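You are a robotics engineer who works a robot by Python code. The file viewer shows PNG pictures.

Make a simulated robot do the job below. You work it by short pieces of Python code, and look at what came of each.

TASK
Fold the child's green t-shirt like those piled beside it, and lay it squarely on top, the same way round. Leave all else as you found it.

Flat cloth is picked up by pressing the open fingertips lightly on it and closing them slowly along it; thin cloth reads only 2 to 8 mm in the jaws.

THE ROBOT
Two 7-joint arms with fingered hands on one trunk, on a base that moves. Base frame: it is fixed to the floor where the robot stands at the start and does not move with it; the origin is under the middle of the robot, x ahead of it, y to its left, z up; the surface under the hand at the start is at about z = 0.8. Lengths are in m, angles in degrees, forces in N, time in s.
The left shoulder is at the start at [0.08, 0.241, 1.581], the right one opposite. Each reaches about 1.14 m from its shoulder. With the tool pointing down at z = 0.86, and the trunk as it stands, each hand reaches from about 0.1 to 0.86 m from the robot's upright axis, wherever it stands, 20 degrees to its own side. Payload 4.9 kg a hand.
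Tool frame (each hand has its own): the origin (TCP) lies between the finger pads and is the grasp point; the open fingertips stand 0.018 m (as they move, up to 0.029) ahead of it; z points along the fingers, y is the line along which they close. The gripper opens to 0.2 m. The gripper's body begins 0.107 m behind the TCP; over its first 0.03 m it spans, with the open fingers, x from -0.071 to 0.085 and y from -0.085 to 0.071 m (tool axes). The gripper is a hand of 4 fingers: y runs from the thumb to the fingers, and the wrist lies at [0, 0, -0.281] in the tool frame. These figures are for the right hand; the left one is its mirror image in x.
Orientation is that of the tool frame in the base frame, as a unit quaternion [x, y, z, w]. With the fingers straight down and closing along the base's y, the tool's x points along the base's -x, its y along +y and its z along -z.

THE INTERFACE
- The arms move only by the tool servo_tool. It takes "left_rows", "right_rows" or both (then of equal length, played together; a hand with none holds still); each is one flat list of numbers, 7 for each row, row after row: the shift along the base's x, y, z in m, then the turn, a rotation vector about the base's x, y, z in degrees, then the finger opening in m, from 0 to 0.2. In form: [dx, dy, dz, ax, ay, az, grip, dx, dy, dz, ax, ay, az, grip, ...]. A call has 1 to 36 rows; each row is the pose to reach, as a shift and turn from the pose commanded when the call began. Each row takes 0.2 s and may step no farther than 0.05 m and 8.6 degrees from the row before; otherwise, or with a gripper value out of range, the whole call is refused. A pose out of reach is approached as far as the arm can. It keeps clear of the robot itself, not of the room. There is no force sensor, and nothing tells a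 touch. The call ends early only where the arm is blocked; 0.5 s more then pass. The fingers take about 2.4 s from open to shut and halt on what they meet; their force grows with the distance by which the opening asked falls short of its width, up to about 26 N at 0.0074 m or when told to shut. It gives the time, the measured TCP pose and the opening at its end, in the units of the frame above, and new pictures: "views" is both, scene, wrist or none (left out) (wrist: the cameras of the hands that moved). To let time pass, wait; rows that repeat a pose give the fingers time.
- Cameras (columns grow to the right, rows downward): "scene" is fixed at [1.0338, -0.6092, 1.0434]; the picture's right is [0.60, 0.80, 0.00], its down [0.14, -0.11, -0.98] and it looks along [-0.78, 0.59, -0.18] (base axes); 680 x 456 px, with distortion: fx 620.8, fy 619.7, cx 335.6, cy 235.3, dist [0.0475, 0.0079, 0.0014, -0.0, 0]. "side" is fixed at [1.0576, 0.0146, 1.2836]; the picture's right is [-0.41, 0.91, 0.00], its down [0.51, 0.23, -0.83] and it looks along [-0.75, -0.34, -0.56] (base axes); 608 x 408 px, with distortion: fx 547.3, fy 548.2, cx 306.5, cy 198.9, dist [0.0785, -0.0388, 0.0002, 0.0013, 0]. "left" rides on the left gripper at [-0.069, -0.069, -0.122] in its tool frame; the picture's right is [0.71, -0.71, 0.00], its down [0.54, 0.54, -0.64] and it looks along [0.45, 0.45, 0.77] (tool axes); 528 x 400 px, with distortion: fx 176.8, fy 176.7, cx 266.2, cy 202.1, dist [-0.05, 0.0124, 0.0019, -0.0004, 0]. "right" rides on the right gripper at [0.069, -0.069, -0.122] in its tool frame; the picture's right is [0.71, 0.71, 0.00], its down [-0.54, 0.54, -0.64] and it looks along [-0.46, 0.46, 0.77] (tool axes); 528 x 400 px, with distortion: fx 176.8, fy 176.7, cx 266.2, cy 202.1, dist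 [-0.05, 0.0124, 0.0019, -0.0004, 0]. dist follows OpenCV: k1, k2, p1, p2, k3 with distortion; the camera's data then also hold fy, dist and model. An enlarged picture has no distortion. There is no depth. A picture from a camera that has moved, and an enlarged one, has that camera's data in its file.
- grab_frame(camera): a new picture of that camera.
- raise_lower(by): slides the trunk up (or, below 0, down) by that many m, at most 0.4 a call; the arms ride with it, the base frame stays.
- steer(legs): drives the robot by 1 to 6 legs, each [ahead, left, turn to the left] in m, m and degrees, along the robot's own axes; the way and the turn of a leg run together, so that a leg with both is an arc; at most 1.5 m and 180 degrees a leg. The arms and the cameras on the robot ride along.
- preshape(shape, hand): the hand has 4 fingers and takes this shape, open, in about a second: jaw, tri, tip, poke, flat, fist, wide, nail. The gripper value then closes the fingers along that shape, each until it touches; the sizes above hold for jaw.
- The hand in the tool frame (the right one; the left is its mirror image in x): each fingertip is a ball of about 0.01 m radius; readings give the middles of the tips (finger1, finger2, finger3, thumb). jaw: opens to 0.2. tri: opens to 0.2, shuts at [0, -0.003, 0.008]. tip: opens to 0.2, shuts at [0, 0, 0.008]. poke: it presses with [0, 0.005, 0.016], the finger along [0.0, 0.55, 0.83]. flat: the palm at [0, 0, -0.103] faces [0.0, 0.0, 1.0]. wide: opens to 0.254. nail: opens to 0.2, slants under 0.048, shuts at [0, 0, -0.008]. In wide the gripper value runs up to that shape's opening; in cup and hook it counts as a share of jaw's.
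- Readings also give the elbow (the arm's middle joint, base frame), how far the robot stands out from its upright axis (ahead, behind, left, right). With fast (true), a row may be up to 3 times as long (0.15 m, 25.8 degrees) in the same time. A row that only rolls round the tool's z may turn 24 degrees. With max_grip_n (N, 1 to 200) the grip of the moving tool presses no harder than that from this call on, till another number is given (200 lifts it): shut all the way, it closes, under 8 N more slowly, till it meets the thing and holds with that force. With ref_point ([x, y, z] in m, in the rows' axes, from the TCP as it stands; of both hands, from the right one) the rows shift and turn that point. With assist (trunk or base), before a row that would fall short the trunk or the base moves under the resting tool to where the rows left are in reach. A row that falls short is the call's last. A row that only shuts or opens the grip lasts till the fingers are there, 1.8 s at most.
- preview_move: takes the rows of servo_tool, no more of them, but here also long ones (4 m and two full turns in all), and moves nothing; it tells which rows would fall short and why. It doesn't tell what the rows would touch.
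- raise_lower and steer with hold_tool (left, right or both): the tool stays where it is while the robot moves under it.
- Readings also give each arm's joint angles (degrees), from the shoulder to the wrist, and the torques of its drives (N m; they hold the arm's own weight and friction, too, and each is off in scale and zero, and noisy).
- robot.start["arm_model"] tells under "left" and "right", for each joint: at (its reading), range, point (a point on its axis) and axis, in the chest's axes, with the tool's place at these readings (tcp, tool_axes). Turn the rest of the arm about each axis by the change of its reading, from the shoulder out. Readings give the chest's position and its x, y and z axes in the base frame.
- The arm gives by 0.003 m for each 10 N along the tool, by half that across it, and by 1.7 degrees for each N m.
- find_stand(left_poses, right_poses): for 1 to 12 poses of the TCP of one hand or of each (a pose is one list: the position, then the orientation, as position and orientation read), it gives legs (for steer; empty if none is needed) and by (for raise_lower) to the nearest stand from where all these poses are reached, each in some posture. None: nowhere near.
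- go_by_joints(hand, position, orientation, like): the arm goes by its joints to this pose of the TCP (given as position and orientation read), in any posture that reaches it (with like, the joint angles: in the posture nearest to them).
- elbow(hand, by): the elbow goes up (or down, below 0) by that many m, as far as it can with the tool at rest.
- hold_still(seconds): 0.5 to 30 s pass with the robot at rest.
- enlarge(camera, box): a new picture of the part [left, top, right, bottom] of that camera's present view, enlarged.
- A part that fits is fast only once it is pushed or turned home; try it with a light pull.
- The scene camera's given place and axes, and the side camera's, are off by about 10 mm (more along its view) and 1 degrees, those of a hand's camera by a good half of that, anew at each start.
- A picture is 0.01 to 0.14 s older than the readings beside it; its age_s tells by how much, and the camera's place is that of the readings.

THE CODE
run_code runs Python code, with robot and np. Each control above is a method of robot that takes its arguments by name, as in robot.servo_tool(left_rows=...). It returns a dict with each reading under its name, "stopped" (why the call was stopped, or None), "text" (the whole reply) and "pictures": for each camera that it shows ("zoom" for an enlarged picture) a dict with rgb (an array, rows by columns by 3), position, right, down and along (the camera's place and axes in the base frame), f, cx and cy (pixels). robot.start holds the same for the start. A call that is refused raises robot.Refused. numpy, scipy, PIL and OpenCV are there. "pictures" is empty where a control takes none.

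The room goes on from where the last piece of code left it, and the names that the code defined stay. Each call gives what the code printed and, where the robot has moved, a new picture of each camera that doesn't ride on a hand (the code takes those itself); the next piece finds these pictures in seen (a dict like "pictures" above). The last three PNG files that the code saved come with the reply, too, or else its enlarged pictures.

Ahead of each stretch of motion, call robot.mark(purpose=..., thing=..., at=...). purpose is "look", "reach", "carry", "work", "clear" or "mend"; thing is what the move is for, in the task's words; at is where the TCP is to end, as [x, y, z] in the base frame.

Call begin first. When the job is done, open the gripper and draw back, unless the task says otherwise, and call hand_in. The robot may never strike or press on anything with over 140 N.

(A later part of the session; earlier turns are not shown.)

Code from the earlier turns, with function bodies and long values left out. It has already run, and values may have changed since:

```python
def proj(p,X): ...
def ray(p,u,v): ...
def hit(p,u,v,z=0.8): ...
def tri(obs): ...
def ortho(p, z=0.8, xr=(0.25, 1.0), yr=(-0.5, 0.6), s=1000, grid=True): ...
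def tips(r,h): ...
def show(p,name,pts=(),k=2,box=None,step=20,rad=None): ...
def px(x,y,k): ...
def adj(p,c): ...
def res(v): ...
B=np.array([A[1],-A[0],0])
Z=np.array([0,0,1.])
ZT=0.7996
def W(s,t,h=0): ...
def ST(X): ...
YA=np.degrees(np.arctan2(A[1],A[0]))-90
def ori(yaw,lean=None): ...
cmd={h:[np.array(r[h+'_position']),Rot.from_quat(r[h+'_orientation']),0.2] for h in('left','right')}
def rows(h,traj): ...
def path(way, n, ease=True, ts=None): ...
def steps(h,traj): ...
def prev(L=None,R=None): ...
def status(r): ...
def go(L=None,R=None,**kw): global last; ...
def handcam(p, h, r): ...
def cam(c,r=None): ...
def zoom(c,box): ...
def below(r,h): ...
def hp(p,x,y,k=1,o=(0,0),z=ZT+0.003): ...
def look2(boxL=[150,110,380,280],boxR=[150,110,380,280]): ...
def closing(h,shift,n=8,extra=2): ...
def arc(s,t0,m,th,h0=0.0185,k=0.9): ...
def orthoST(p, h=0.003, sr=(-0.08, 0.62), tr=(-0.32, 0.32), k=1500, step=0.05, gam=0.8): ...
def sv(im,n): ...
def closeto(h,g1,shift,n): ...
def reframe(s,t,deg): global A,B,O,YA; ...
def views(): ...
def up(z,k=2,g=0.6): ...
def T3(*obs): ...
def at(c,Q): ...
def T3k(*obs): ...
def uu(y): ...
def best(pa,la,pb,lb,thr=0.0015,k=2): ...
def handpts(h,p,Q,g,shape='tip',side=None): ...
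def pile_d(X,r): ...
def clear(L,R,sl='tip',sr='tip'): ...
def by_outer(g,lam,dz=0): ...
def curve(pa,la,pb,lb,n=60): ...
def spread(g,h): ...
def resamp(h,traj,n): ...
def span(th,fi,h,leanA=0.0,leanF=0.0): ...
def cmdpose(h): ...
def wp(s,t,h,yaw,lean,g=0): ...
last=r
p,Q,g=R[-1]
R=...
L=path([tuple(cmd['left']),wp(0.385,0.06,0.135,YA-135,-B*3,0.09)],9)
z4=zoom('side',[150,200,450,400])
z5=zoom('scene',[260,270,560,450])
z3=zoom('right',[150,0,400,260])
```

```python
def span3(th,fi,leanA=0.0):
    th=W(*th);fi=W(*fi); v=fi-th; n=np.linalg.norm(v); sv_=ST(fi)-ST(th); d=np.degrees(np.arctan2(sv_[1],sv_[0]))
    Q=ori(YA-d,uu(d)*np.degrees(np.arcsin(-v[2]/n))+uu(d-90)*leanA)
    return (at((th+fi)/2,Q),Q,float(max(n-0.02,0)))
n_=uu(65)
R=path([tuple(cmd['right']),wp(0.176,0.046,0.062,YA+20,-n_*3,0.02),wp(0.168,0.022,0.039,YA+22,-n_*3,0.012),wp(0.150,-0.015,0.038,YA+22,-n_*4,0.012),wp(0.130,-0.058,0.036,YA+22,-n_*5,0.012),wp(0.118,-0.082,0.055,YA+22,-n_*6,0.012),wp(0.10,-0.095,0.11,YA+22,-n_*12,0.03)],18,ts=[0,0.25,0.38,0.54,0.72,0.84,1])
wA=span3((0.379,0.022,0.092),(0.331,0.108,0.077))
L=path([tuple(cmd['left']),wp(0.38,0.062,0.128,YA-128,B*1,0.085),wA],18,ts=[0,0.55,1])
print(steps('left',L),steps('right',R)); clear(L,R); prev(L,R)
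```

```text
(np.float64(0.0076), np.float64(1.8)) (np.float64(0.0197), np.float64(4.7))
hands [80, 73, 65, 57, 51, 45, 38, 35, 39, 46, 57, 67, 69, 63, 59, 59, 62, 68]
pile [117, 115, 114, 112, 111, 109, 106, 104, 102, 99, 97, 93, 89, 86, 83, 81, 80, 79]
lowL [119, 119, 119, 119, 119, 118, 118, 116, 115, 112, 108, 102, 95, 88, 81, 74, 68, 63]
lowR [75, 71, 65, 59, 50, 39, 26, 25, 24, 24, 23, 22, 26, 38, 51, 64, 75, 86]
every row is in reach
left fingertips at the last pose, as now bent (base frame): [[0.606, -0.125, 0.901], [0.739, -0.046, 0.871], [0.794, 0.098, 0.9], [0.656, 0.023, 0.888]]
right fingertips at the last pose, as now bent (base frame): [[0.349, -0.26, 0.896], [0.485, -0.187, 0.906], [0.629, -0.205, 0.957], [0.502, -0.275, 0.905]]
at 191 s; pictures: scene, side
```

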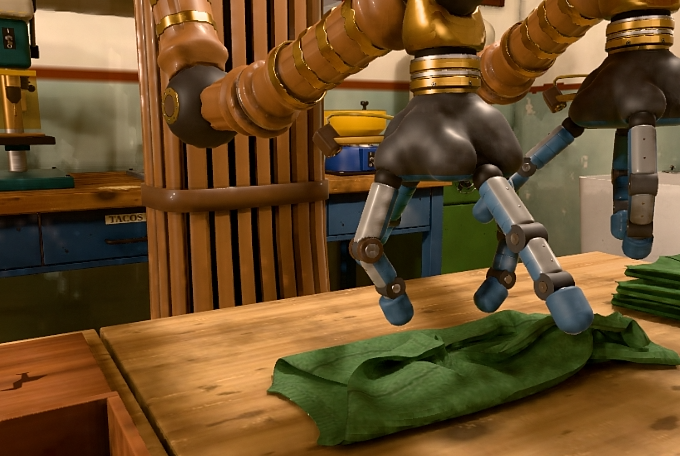

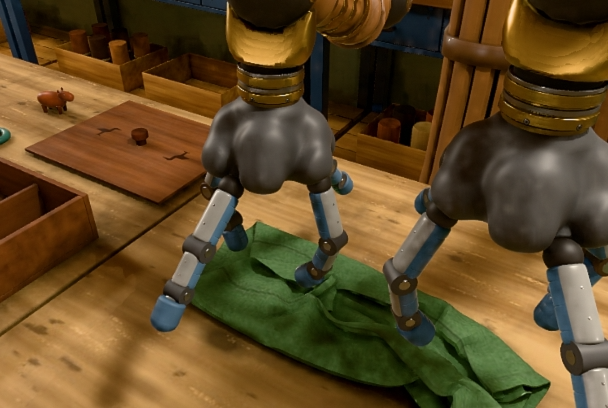

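```python
robot.mark(purpose='work',thing="green t-shirt, far sleeve (smooth flat)",at=[float(x) for x in R[-1][0]])
go(L[:11],R[:11])
z4=zoom('side',[150,200,450,400]); sv(up(z4,2,0.6),'z4')
z5=zoom('scene',[260,270,560,450]); sv(up(z5,2,0.6),'z5')
```

```text
t 193.8 stopped None
left [0.6991 0.0105 0.9285] st [0.3766 0.0611 0.1289] err [-1.6 -0.7 -3.3] ang 0.4 gap 0.0833
  tips [[-0.146, -0.0001, -0.0133], [0.0006, 0.0521, 0.009], [0.1455, -0.0003, -0.0132], [-0.0004, -0.0519, 0.0083]] tipz [0.1447 0.1179 0.1396 0.1226]
  q [-15.4, 30.7, -7.8, 77.0, 4.0, -109.7, -23.9] tq [-1.21, 29.65, 0.3, 10.12, 0.12, -0.76, -0.01] elb [0.332, 0.165, 1.1281]
right [ 0.5545 -0.2051  0.8391] st [ 0.1376 -0.0402  0.0395] err [-1.1 -1.  -5.2] ang 0.3 gap 0.0145
  tips [[0.1256, -0.0004, 0.0017], [-0.0004, 0.0091, 0.0041], [-0.1244, 0.0003, 0.0032], [-0.0002, -0.0105, 0.005]] tipz [0.0277 0.0354 0.0463 0.0345]
  q [2.9, 0.0, -7.1, 106.5, 0.5, -101.6, -96.9] tq [-0.69, 16.65, 1.31, 16.56, 0.0, 0.0, -0.07] elb [0.1218, -0.2389, 1.0436]
at 194 s; pictures: scene, side, z4.png, z5.png
```

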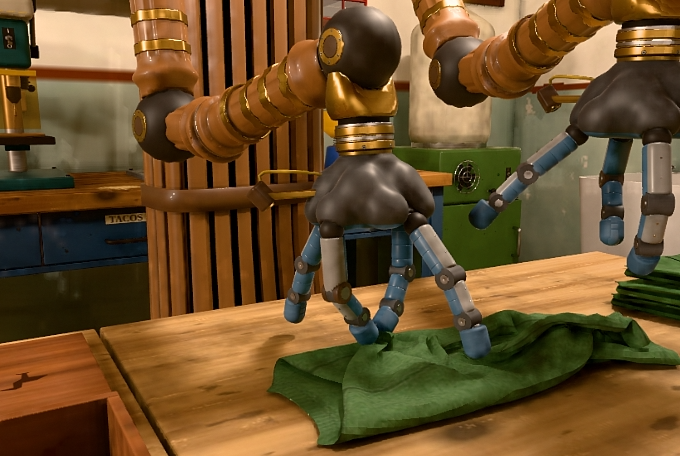

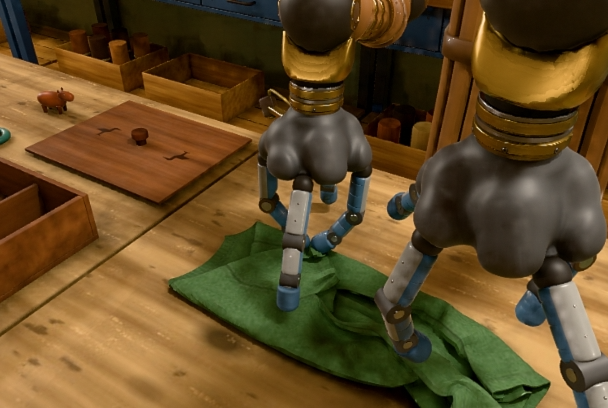

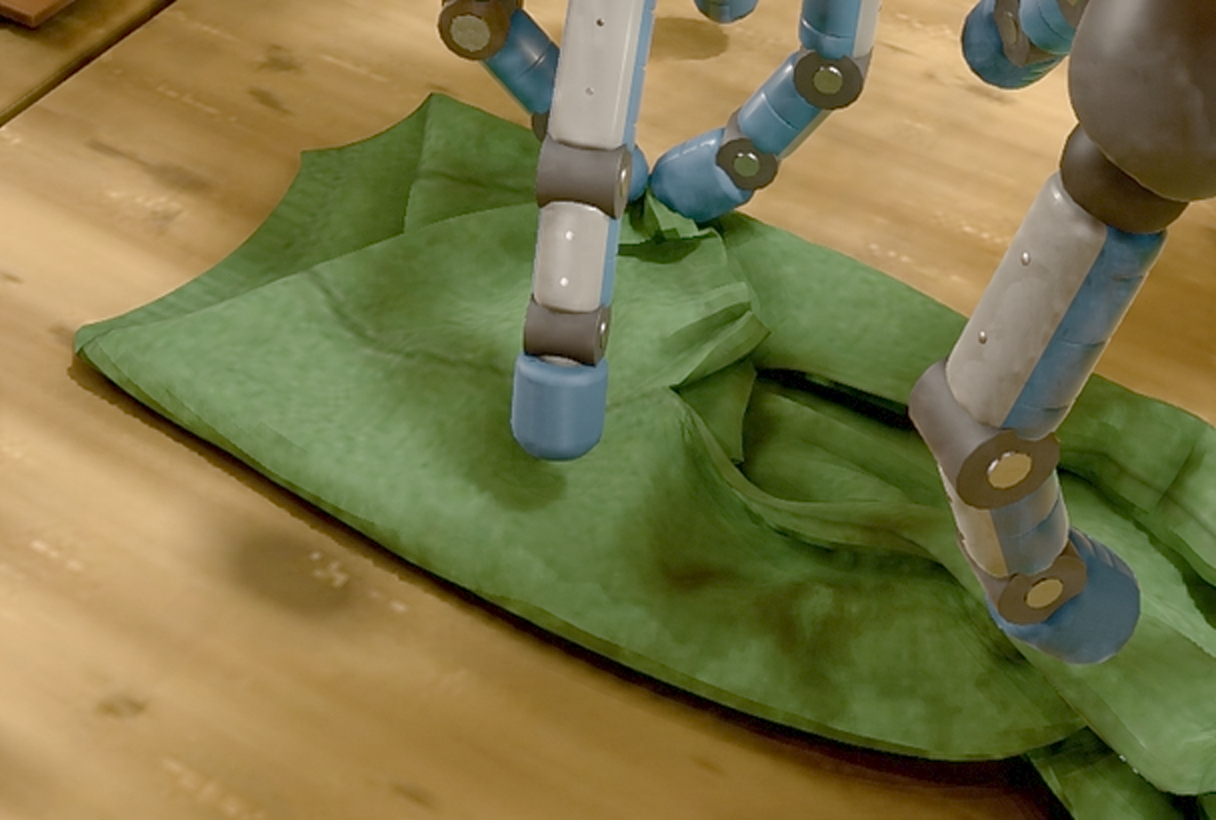

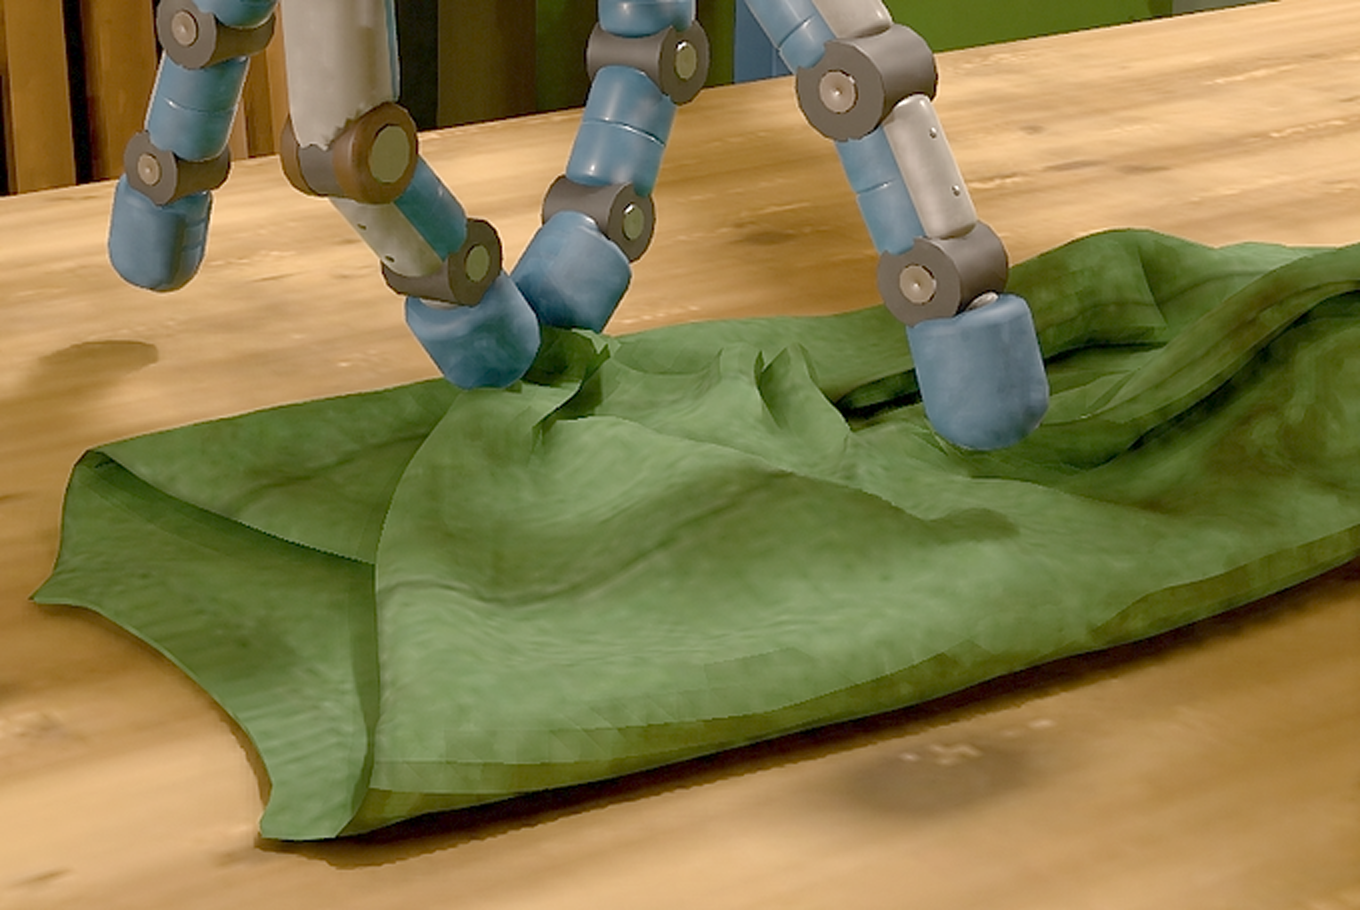

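```python
R2=[(p,Q,0.022+0.002*i) for i,(p,Q,g) in enumerate(R[11:])]
go(L[11:],R2)
z4=zoom('side',[150,200,450,400]); sv(up(z4,2,0.6),'z4')
z5=zoom('scene',[480,280,680,410]); sv(up(z5,2,0.6),'z5')
z2=zoom('left',[150,60,400,260]); sv(up(z2,2,0.6),'z2')
```

```text
t 196.3 stopped None
left [ 0.6977 -0.0129  0.8862] st [0.3533 0.0642 0.0866] err [-2.  -0.7 -5.8] ang 0.2 gap 0.0794
  tips [[-0.146, -0.0001, -0.0133], [-0.0001, 0.0494, 0.0081], [0.1455, -0.0003, -0.0132], [-0.0003, -0.0508, 0.0079]] tipz [0.1    0.0711 0.0995 0.0865]
  q [-19.2, 35.1, -7.4, 63.3, 2.2, -106.4, -14.6] tq [-1.0, 31.97, 0.49, 10.48, 0.12, -0.95, -0.01] elb [0.3532, 0.1407, 1.1491]
right [ 0.4919 -0.2328  0.9151] st [ 0.0986 -0.0964  0.1155] err [-0.1 -0.7 -2.3] ang 0.3 gap 0.0332
  tips [[0.1458, -0.0004, -0.0128], [-0.0007, 0.0262, 0.0079], [-0.1459, -0.0002, -0.0133], [0.0002, -0.0261, 0.0079]] tipz [0.0979 0.1081 0.1587 0.1075]
  q [5.0, -10.0, -3.7, 126.6, 2.5, -104.7, -101.9] tq [-0.52, 10.96, 0.89, 15.47, 0.0, 0.23, -0.03] elb [0.0432, -0.235, 1.043]
at 196 s; pictures: scene, side, z4.png, z5.png, z2.png
```

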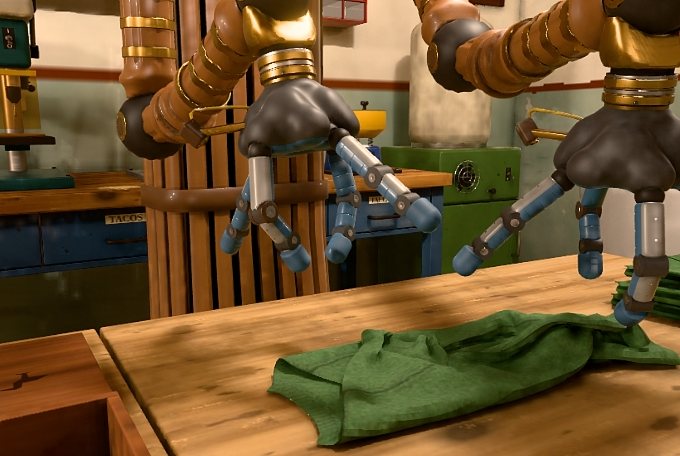

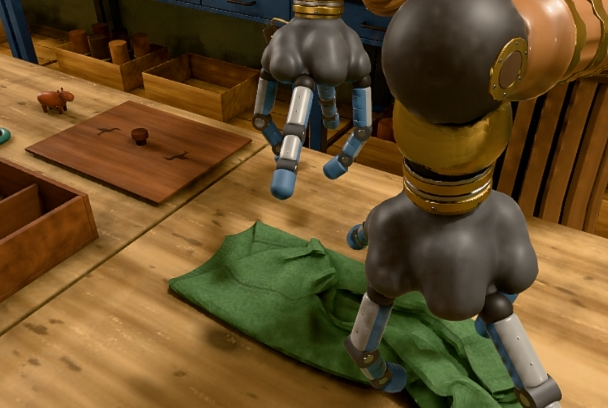

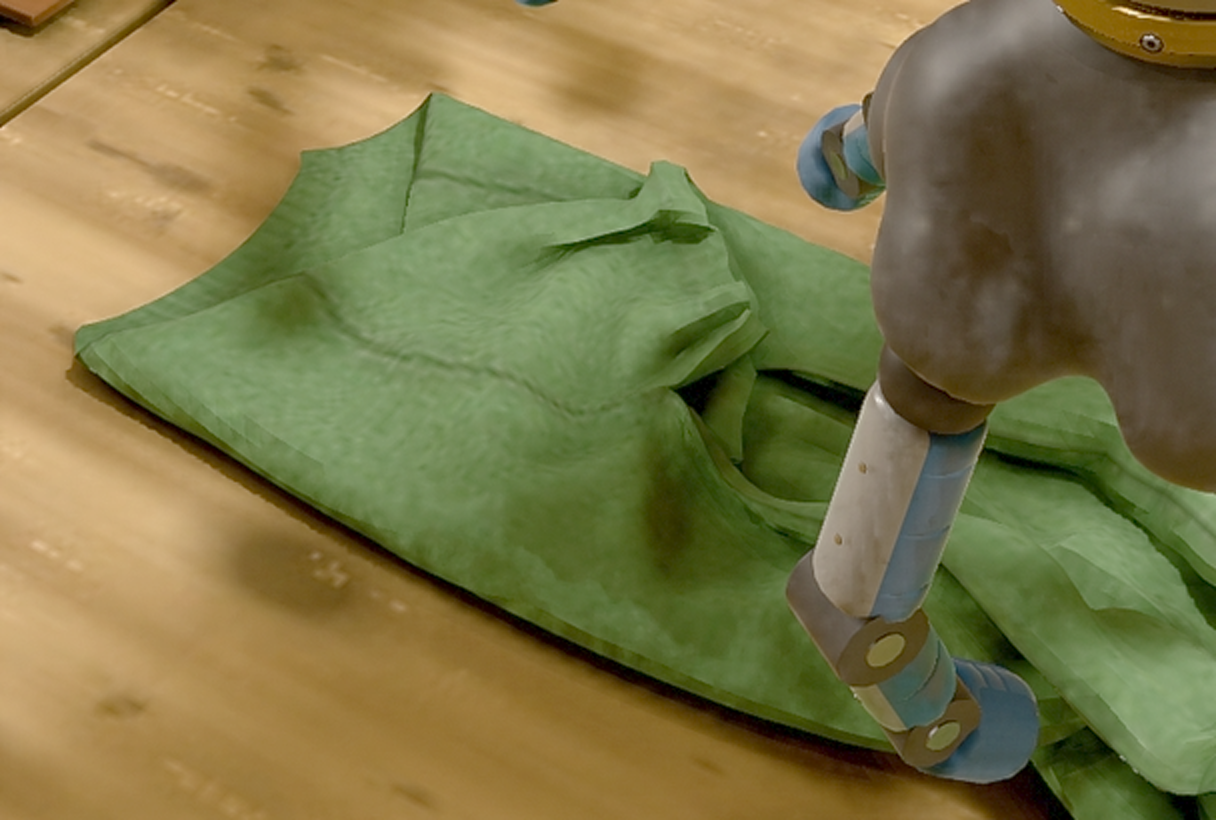

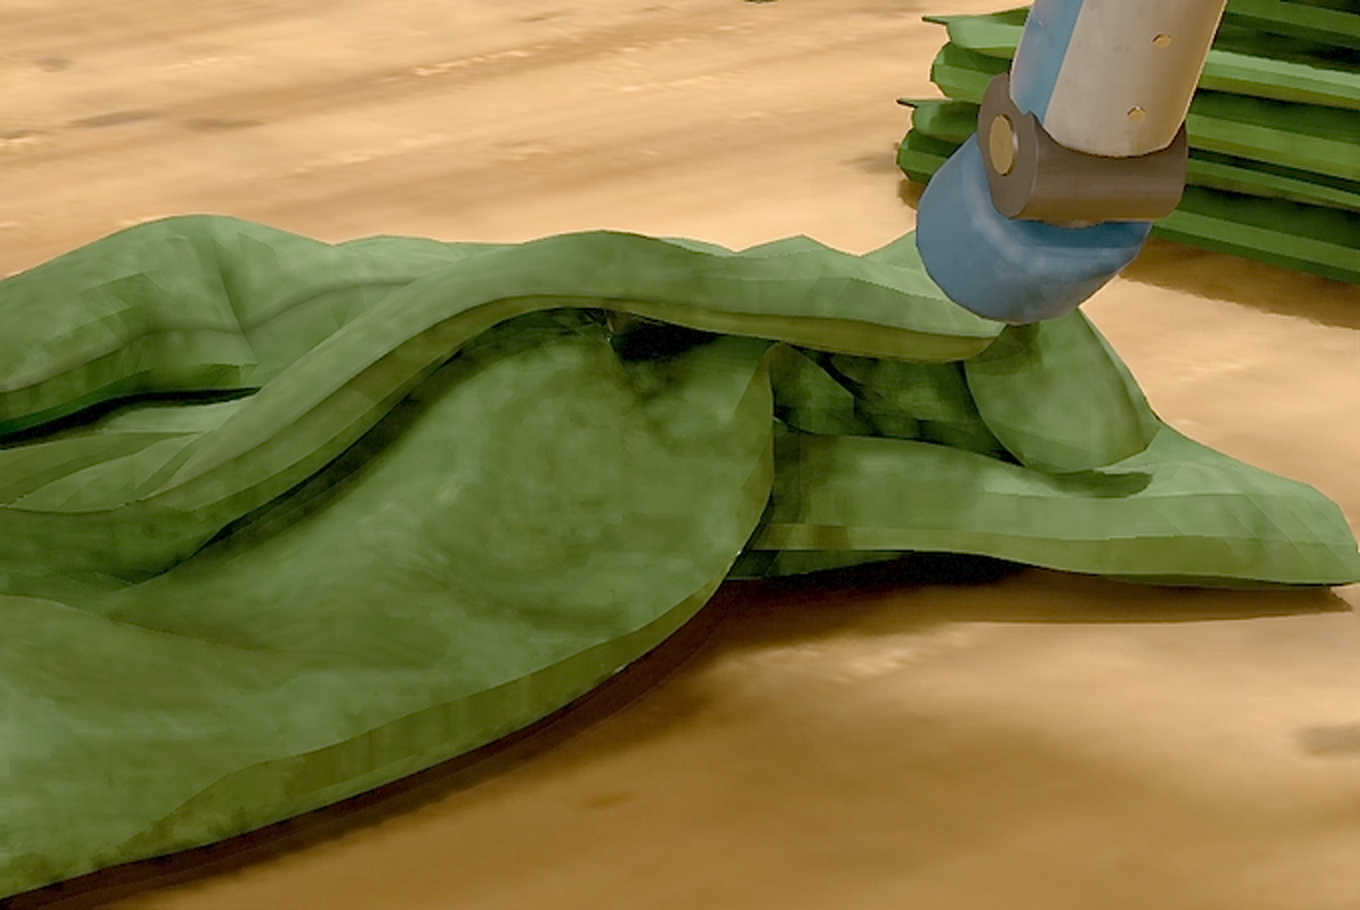

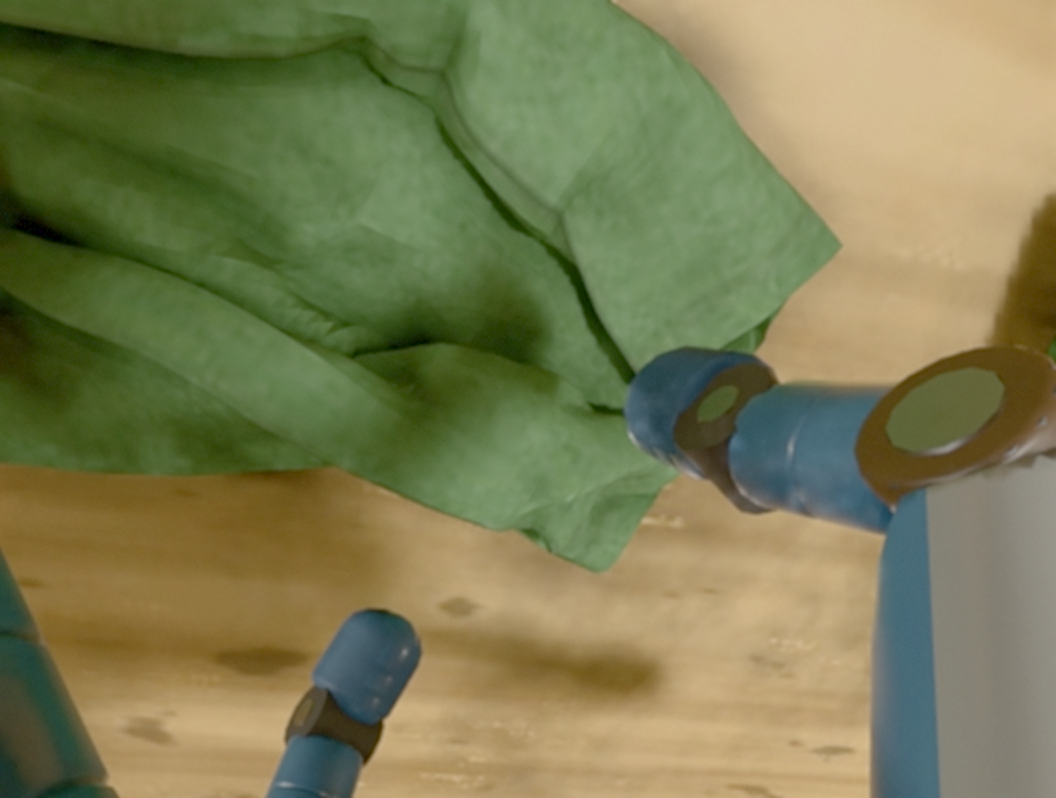

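```python
dz=0.0055
def s3(th,fi): return span3((th[0],th[1]+0.002,th[2]+dz),(fi[0],fi[1]+0.002,fi[2]+dz))
ws=[s3((0.380,0.020,0.046),(0.333,0.106,0.030)),s3((0.377,0.010,0.042),(0.341,0.074,0.028)),s3((0.371,0.012,0.052),(0.346,0.057,0.044)),s3((0.367,0.015,0.060),(0.348,0.049,0.057))]
L=path([tuple(cmd['left'])]+ws,12,ts=[0,0.3,0.58,0.82,1])
print(steps('left',L),[round(x[2],3) for x in L]); clear(L,None); prev(L)
```

```text
(np.float64(0.0124), np.float64(1.7)) [0.08, 0.08, 0.079, 0.079, 0.074, 0.063, 0.053, 0.043, 0.034, 0.027, 0.022, 0.019]
hands [72, 78, 84, 88, 91, 94, 97, 96, 94, 93, 93, 93]
pile [74, 69, 66, 64, 62, 59, 58, 57, 57, 58, 59, 60]
lowL [53, 40, 28, 22, 20, 19, 20, 26, 34, 40, 45, 48]
lowR [86, 86, 86, 86, 86, 86, 86, 86, 86, 86, 86, 86]
every row is in reach
left fingertips at the last pose, as now bent (base frame): [[0.575, -0.116, 0.881], [0.706, -0.035, 0.856], [0.763, 0.108, 0.88], [0.63, 0.029, 0.863]]
at 196 s; pictures: scene, side
```

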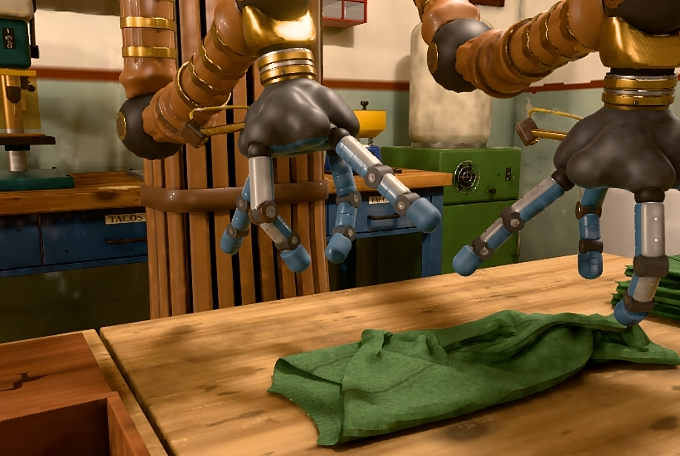

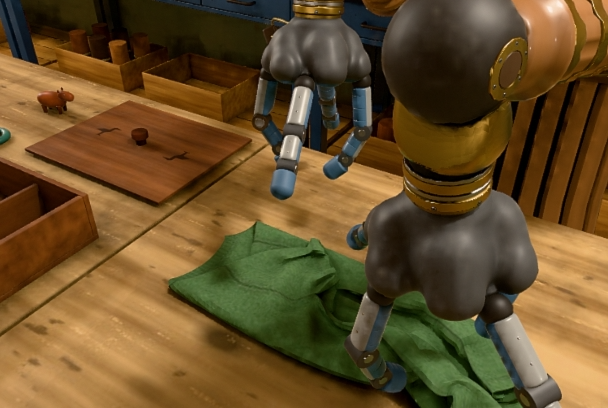

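```python
robot.mark(purpose='mend',thing="green t-shirt, curled far hem seam",at=[float(x) for x in L[-1][0]])
go(L[:7],None)
print([ST(x).round(4) for x in tips(last,'left')])
z5=zoom('scene',[520,280,680,390]); sv(up(z5,2,0.6),'z5')
z2=zoom('left',[150,100,400,290]); sv(up(z2,2,0.6),'z2')
```

```text
t 198.2 stopped None
left [ 0.6768 -0.0058  0.8432] st [0.3564 0.0423 0.0436] err [-2.3 -1.5 -5. ] ang 0.3 gap 0.0566
  tips [[-0.1428, -0.0001, -0.011], [-0.0004, 0.0327, 0.0065], [0.1447, -0.0008, -0.0129], [0.0001, -0.0351, 0.0066]] tipz [0.055  0.0312 0.0558 0.0436]
  q [-19.3, 33.0, -7.8, 60.6, 1.9, -103.6, -14.4] tq [-1.61, 31.96, 0.79, 9.83, 0.06, -1.11, 0.07] elb [0.338, 0.1455, 1.1374]
right [ 0.492  -0.2327  0.915 ] st [ 0.0987 -0.0963  0.1154] err [ 0.  -0.6 -2.4] ang 0.3 gap 0.0332
  tips [[0.1458, -0.0004, -0.0128], [-0.0007, 0.0262, 0.0079], [-0.1459, -0.0002, -0.0133], [0.0002, -0.0261, 0.0079]] tipz [0.0978 0.108  0.1586 0.1074]
  q [5.0, -10.0, -3.7, 126.5, 2.5, -104.7, -101.9] tq [-0.06, 10.67, 0.9, 16.0, 0.05, 0.32, -0.11] elb [0.0432, -0.235, 1.043]
[array([ 0.2308, -0.0257,  0.055 ]), array([0.3409, 0.0691, 0.0312]), array([0.4819, 0.1144, 0.0558]), array([0.3739, 0.0112, 0.0436])]
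at 199 s; pictures: scene, side, z5.png, z2.png
```

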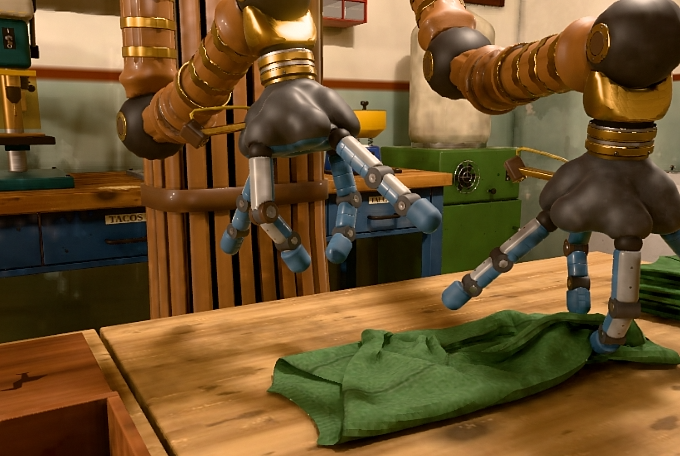

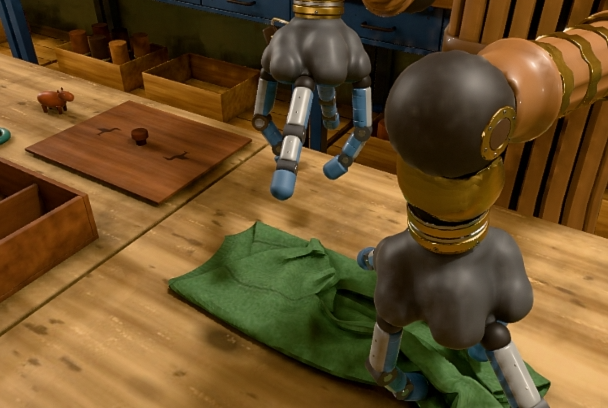

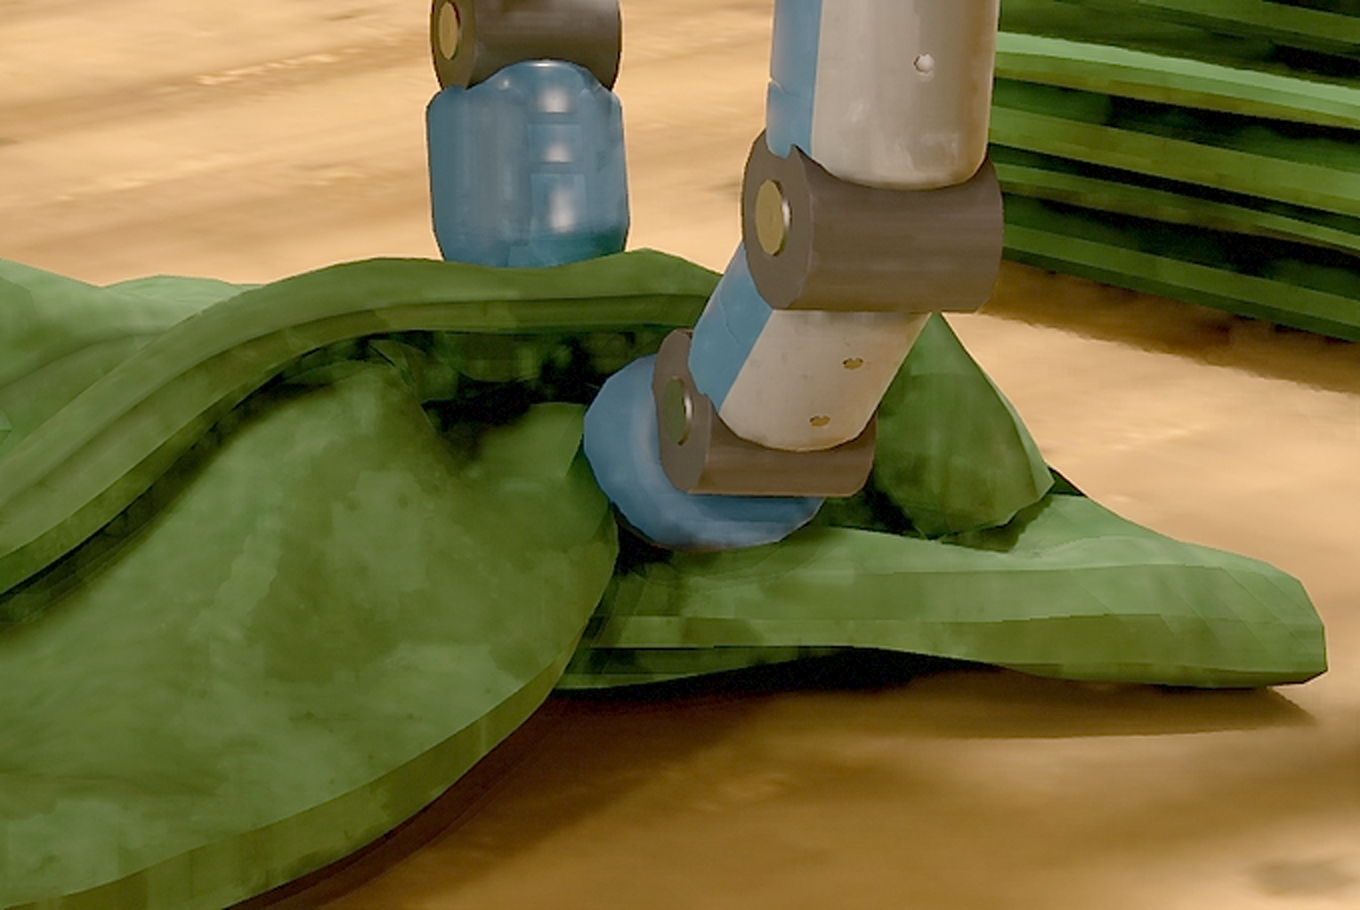

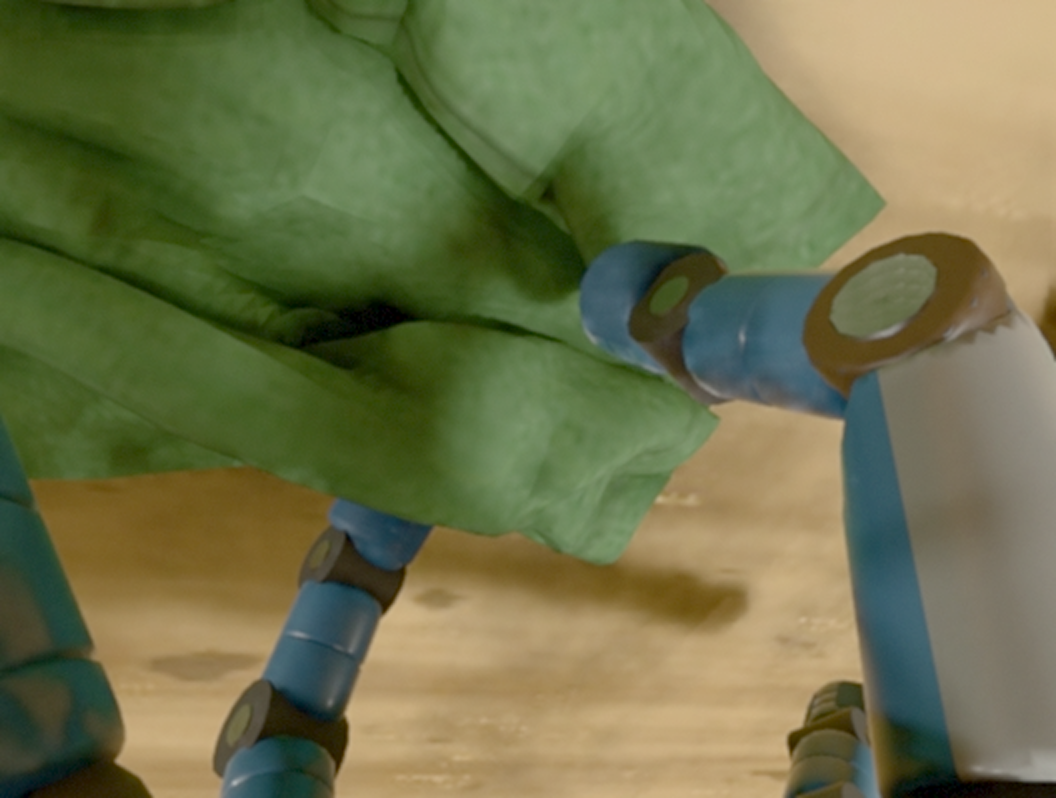

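```python
ws=[s3((0.374,0.004,0.054),(0.346,0.056,0.044)),s3((0.370,0.006,0.063),(0.349,0.045,0.058))]
L=path([tuple(cmd['left'])]+ws,5)
print(steps('left',L),[round(x[2],3) for x in L])
go(L,None)
print([ST(x).round(4) for x in tips(last,'left')])
z5=zoom('scene',[520,270,680,380]); sv(up(z5,2,0.6),'z5')
z2=zoom('left',[150,100,400,290]); sv(up(z2,2,0.6),'z2')
```

```text
(np.float64(0.008), np.float64(1.4)) [0.049, 0.043, 0.036, 0.029, 0.025]
t 200.6 stopped None
left [ 6.628e-01 -4.000e-04  8.688e-01] st [0.359  0.0276 0.0692] err [-0.7  0.1 -4.7] ang 0.2 gap 0.0257
  tips [[-0.144, -0.0002, -0.0107], [-0.0002, 0.0198, 0.0074], [0.1437, -0.0001, -0.0102], [0.0009, -0.0209, 0.0066]] tipz [0.0797 0.0596 0.0795 0.065 ]
  q [-18.6, 27.8, -7.4, 73.0, 2.0, -106.8, -13.8] tq [-1.19, 29.55, 0.4, 10.17, 0.07, -1.01, 0.03] elb [0.3119, 0.158, 1.115]
right [ 0.492  -0.2327  0.915 ] st [ 0.0987 -0.0963  0.1154] err [ 0.  -0.6 -2.4] ang 0.3 gap 0.0332
  tips [[0.1458, -0.0004, -0.0128], [-0.0007, 0.0262, 0.0079], [-0.1459, -0.0002, -0.0133], [0.0002, -0.0261, 0.0079]] tipz [0.0978 0.108  0.1586 0.1074]
  q [5.0, -10.0, -3.7, 126.5, 2.5, -104.7, -101.9] tq [-0.43, 10.94, 1.23, 16.02, 0.06, 0.31, -0.05] elb [0.0441, -0.234, 1.0418]
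[array([ 0.2318, -0.04  ,  0.0797]), array([0.3499, 0.044 , 0.0596]), array([0.485 , 0.0967, 0.0795]), array([0.3701, 0.009 , 0.065 ])]
at 201 s; pictures: scene, side, z5.png, z2.png
```

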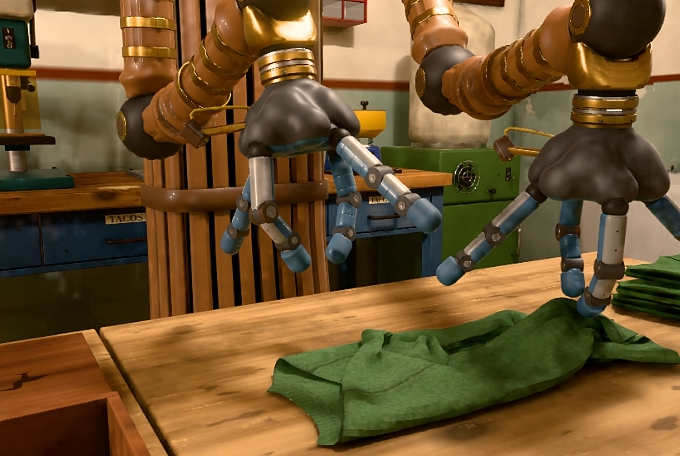

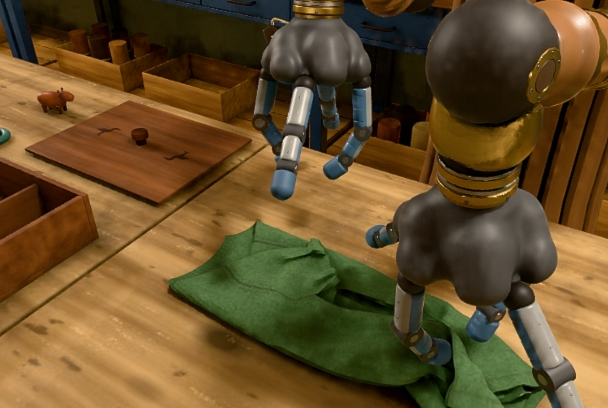

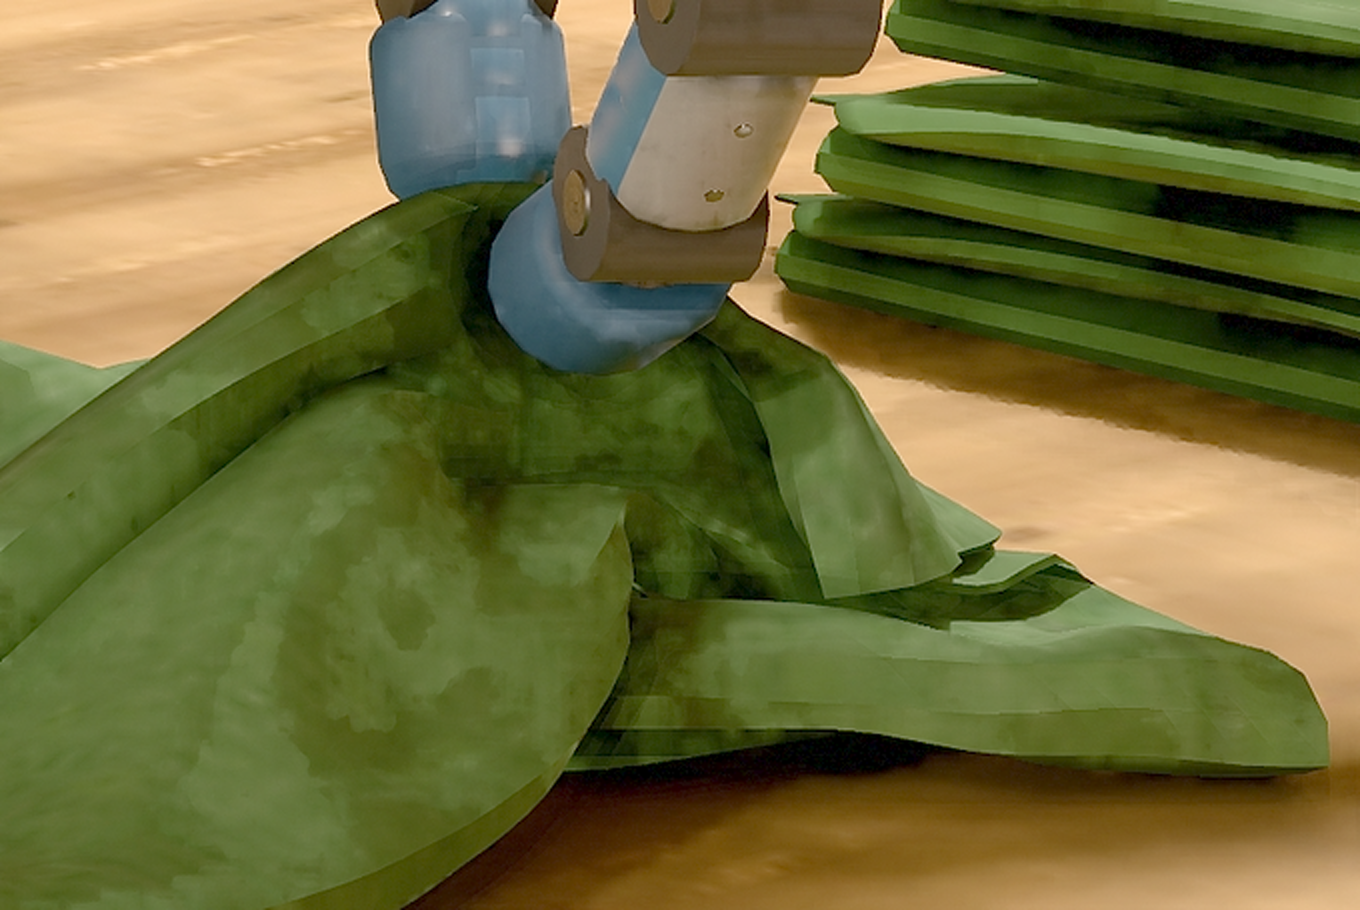

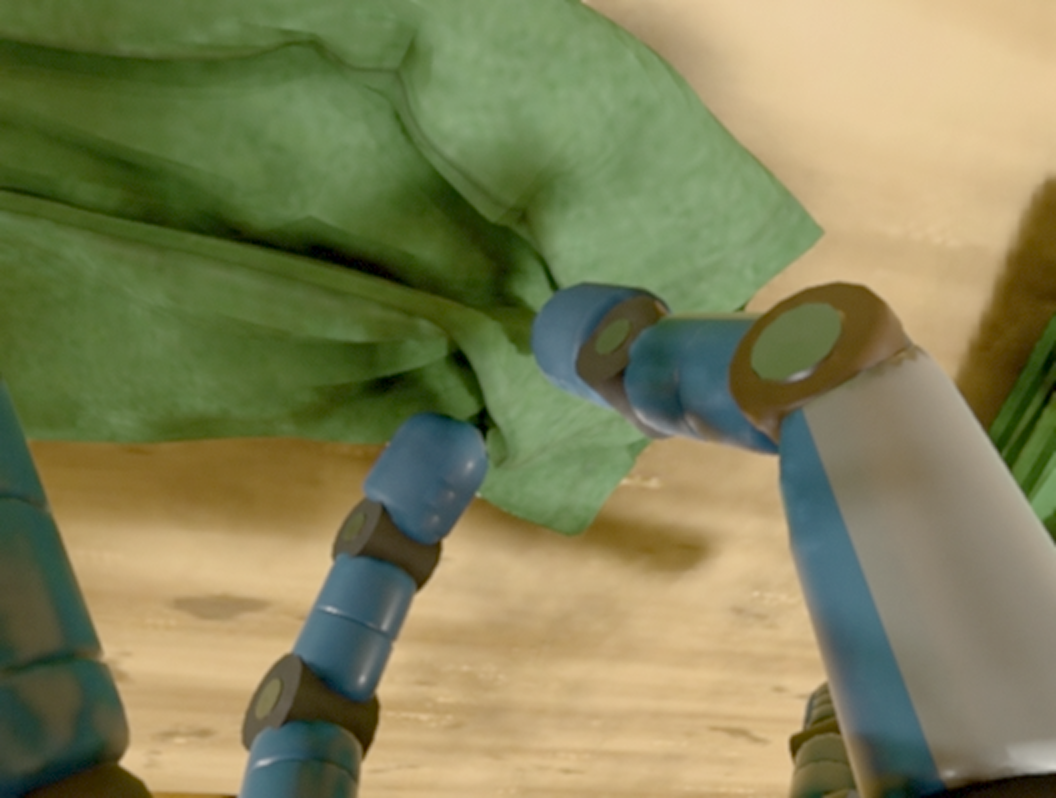

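```python
ws=[s3((0.375,-0.002,0.056),(0.349,0.050,0.052)),s3((0.376,-0.002,0.044),(0.350,0.050,0.041))]
L=path([tuple(cmd['left'])]+ws,4)
p,Q,g=L[-1]; L+=[(p,Q,0.024),(p,Q,0.012),(p,Q,0.0)]
print(steps('left',L),[round(x[2],3) for x in L])
go(L,None)
print([ST(x).round(4) for x in tips(last,'left')])
z5=zoom('scene',[520,270,680,380]); sv(up(z5,2,0.6),'z5')
z2=zoom('left',[150,100,400,290]); sv(up(z2,2,0.6),'z2')
```

```text
(np.float64(0.0069), np.float64(1.5)) [0.031, 0.038, 0.038, 0.038, 0.024, 0.012, 0.0]
t 204.0 stopped None
left [0.6605 0.0026 0.8521] st [0.3616 0.0247 0.0525] err [-1.8 -0.9 -3.5] ang 0.1 gap 0.0009
  tips [[-0.143, 0.0002, -0.0094], [0.0005, 0.012, 0.0089], [0.1465, 0.0001, -0.0132], [-0.0005, -0.0104, 0.0076]] tipz [0.0617 0.043  0.0659 0.0455]
  q [-18.0, 24.8, -6.8, 75.3, 2.2, -102.6, -13.0] tq [-1.32, 27.92, 0.09, 10.31, 0.07, -0.82, 0.02] elb [0.2932, 0.1672, 1.1028]
right [ 0.4922 -0.2326  0.9152] st [ 0.0988 -0.0962  0.1156] err [ 0.2 -0.5 -2.2] ang 0.3 gap 0.0332
  tips [[0.1458, -0.0004, -0.0128], [-0.0007, 0.0262, 0.0079], [-0.1459, -0.0002, -0.0133], [0.0002, -0.0261, 0.0079]] tipz [0.098  0.1082 0.1587 0.1077]
  q [5.0, -9.9, -3.7, 126.5, 2.5, -104.7, -101.9] tq [-0.07, 10.45, 1.28, 15.69, 0.09, 0.32, -0.07] elb [0.0441, -0.234, 1.0418]
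[array([ 0.2334, -0.0388,  0.0617]), array([0.3568, 0.0352, 0.043 ]), array([0.4921, 0.0912, 0.0659]), array([0.366 , 0.0149, 0.0455])]
at 206 s; pictures: scene, side, z5.png, z2.png
```

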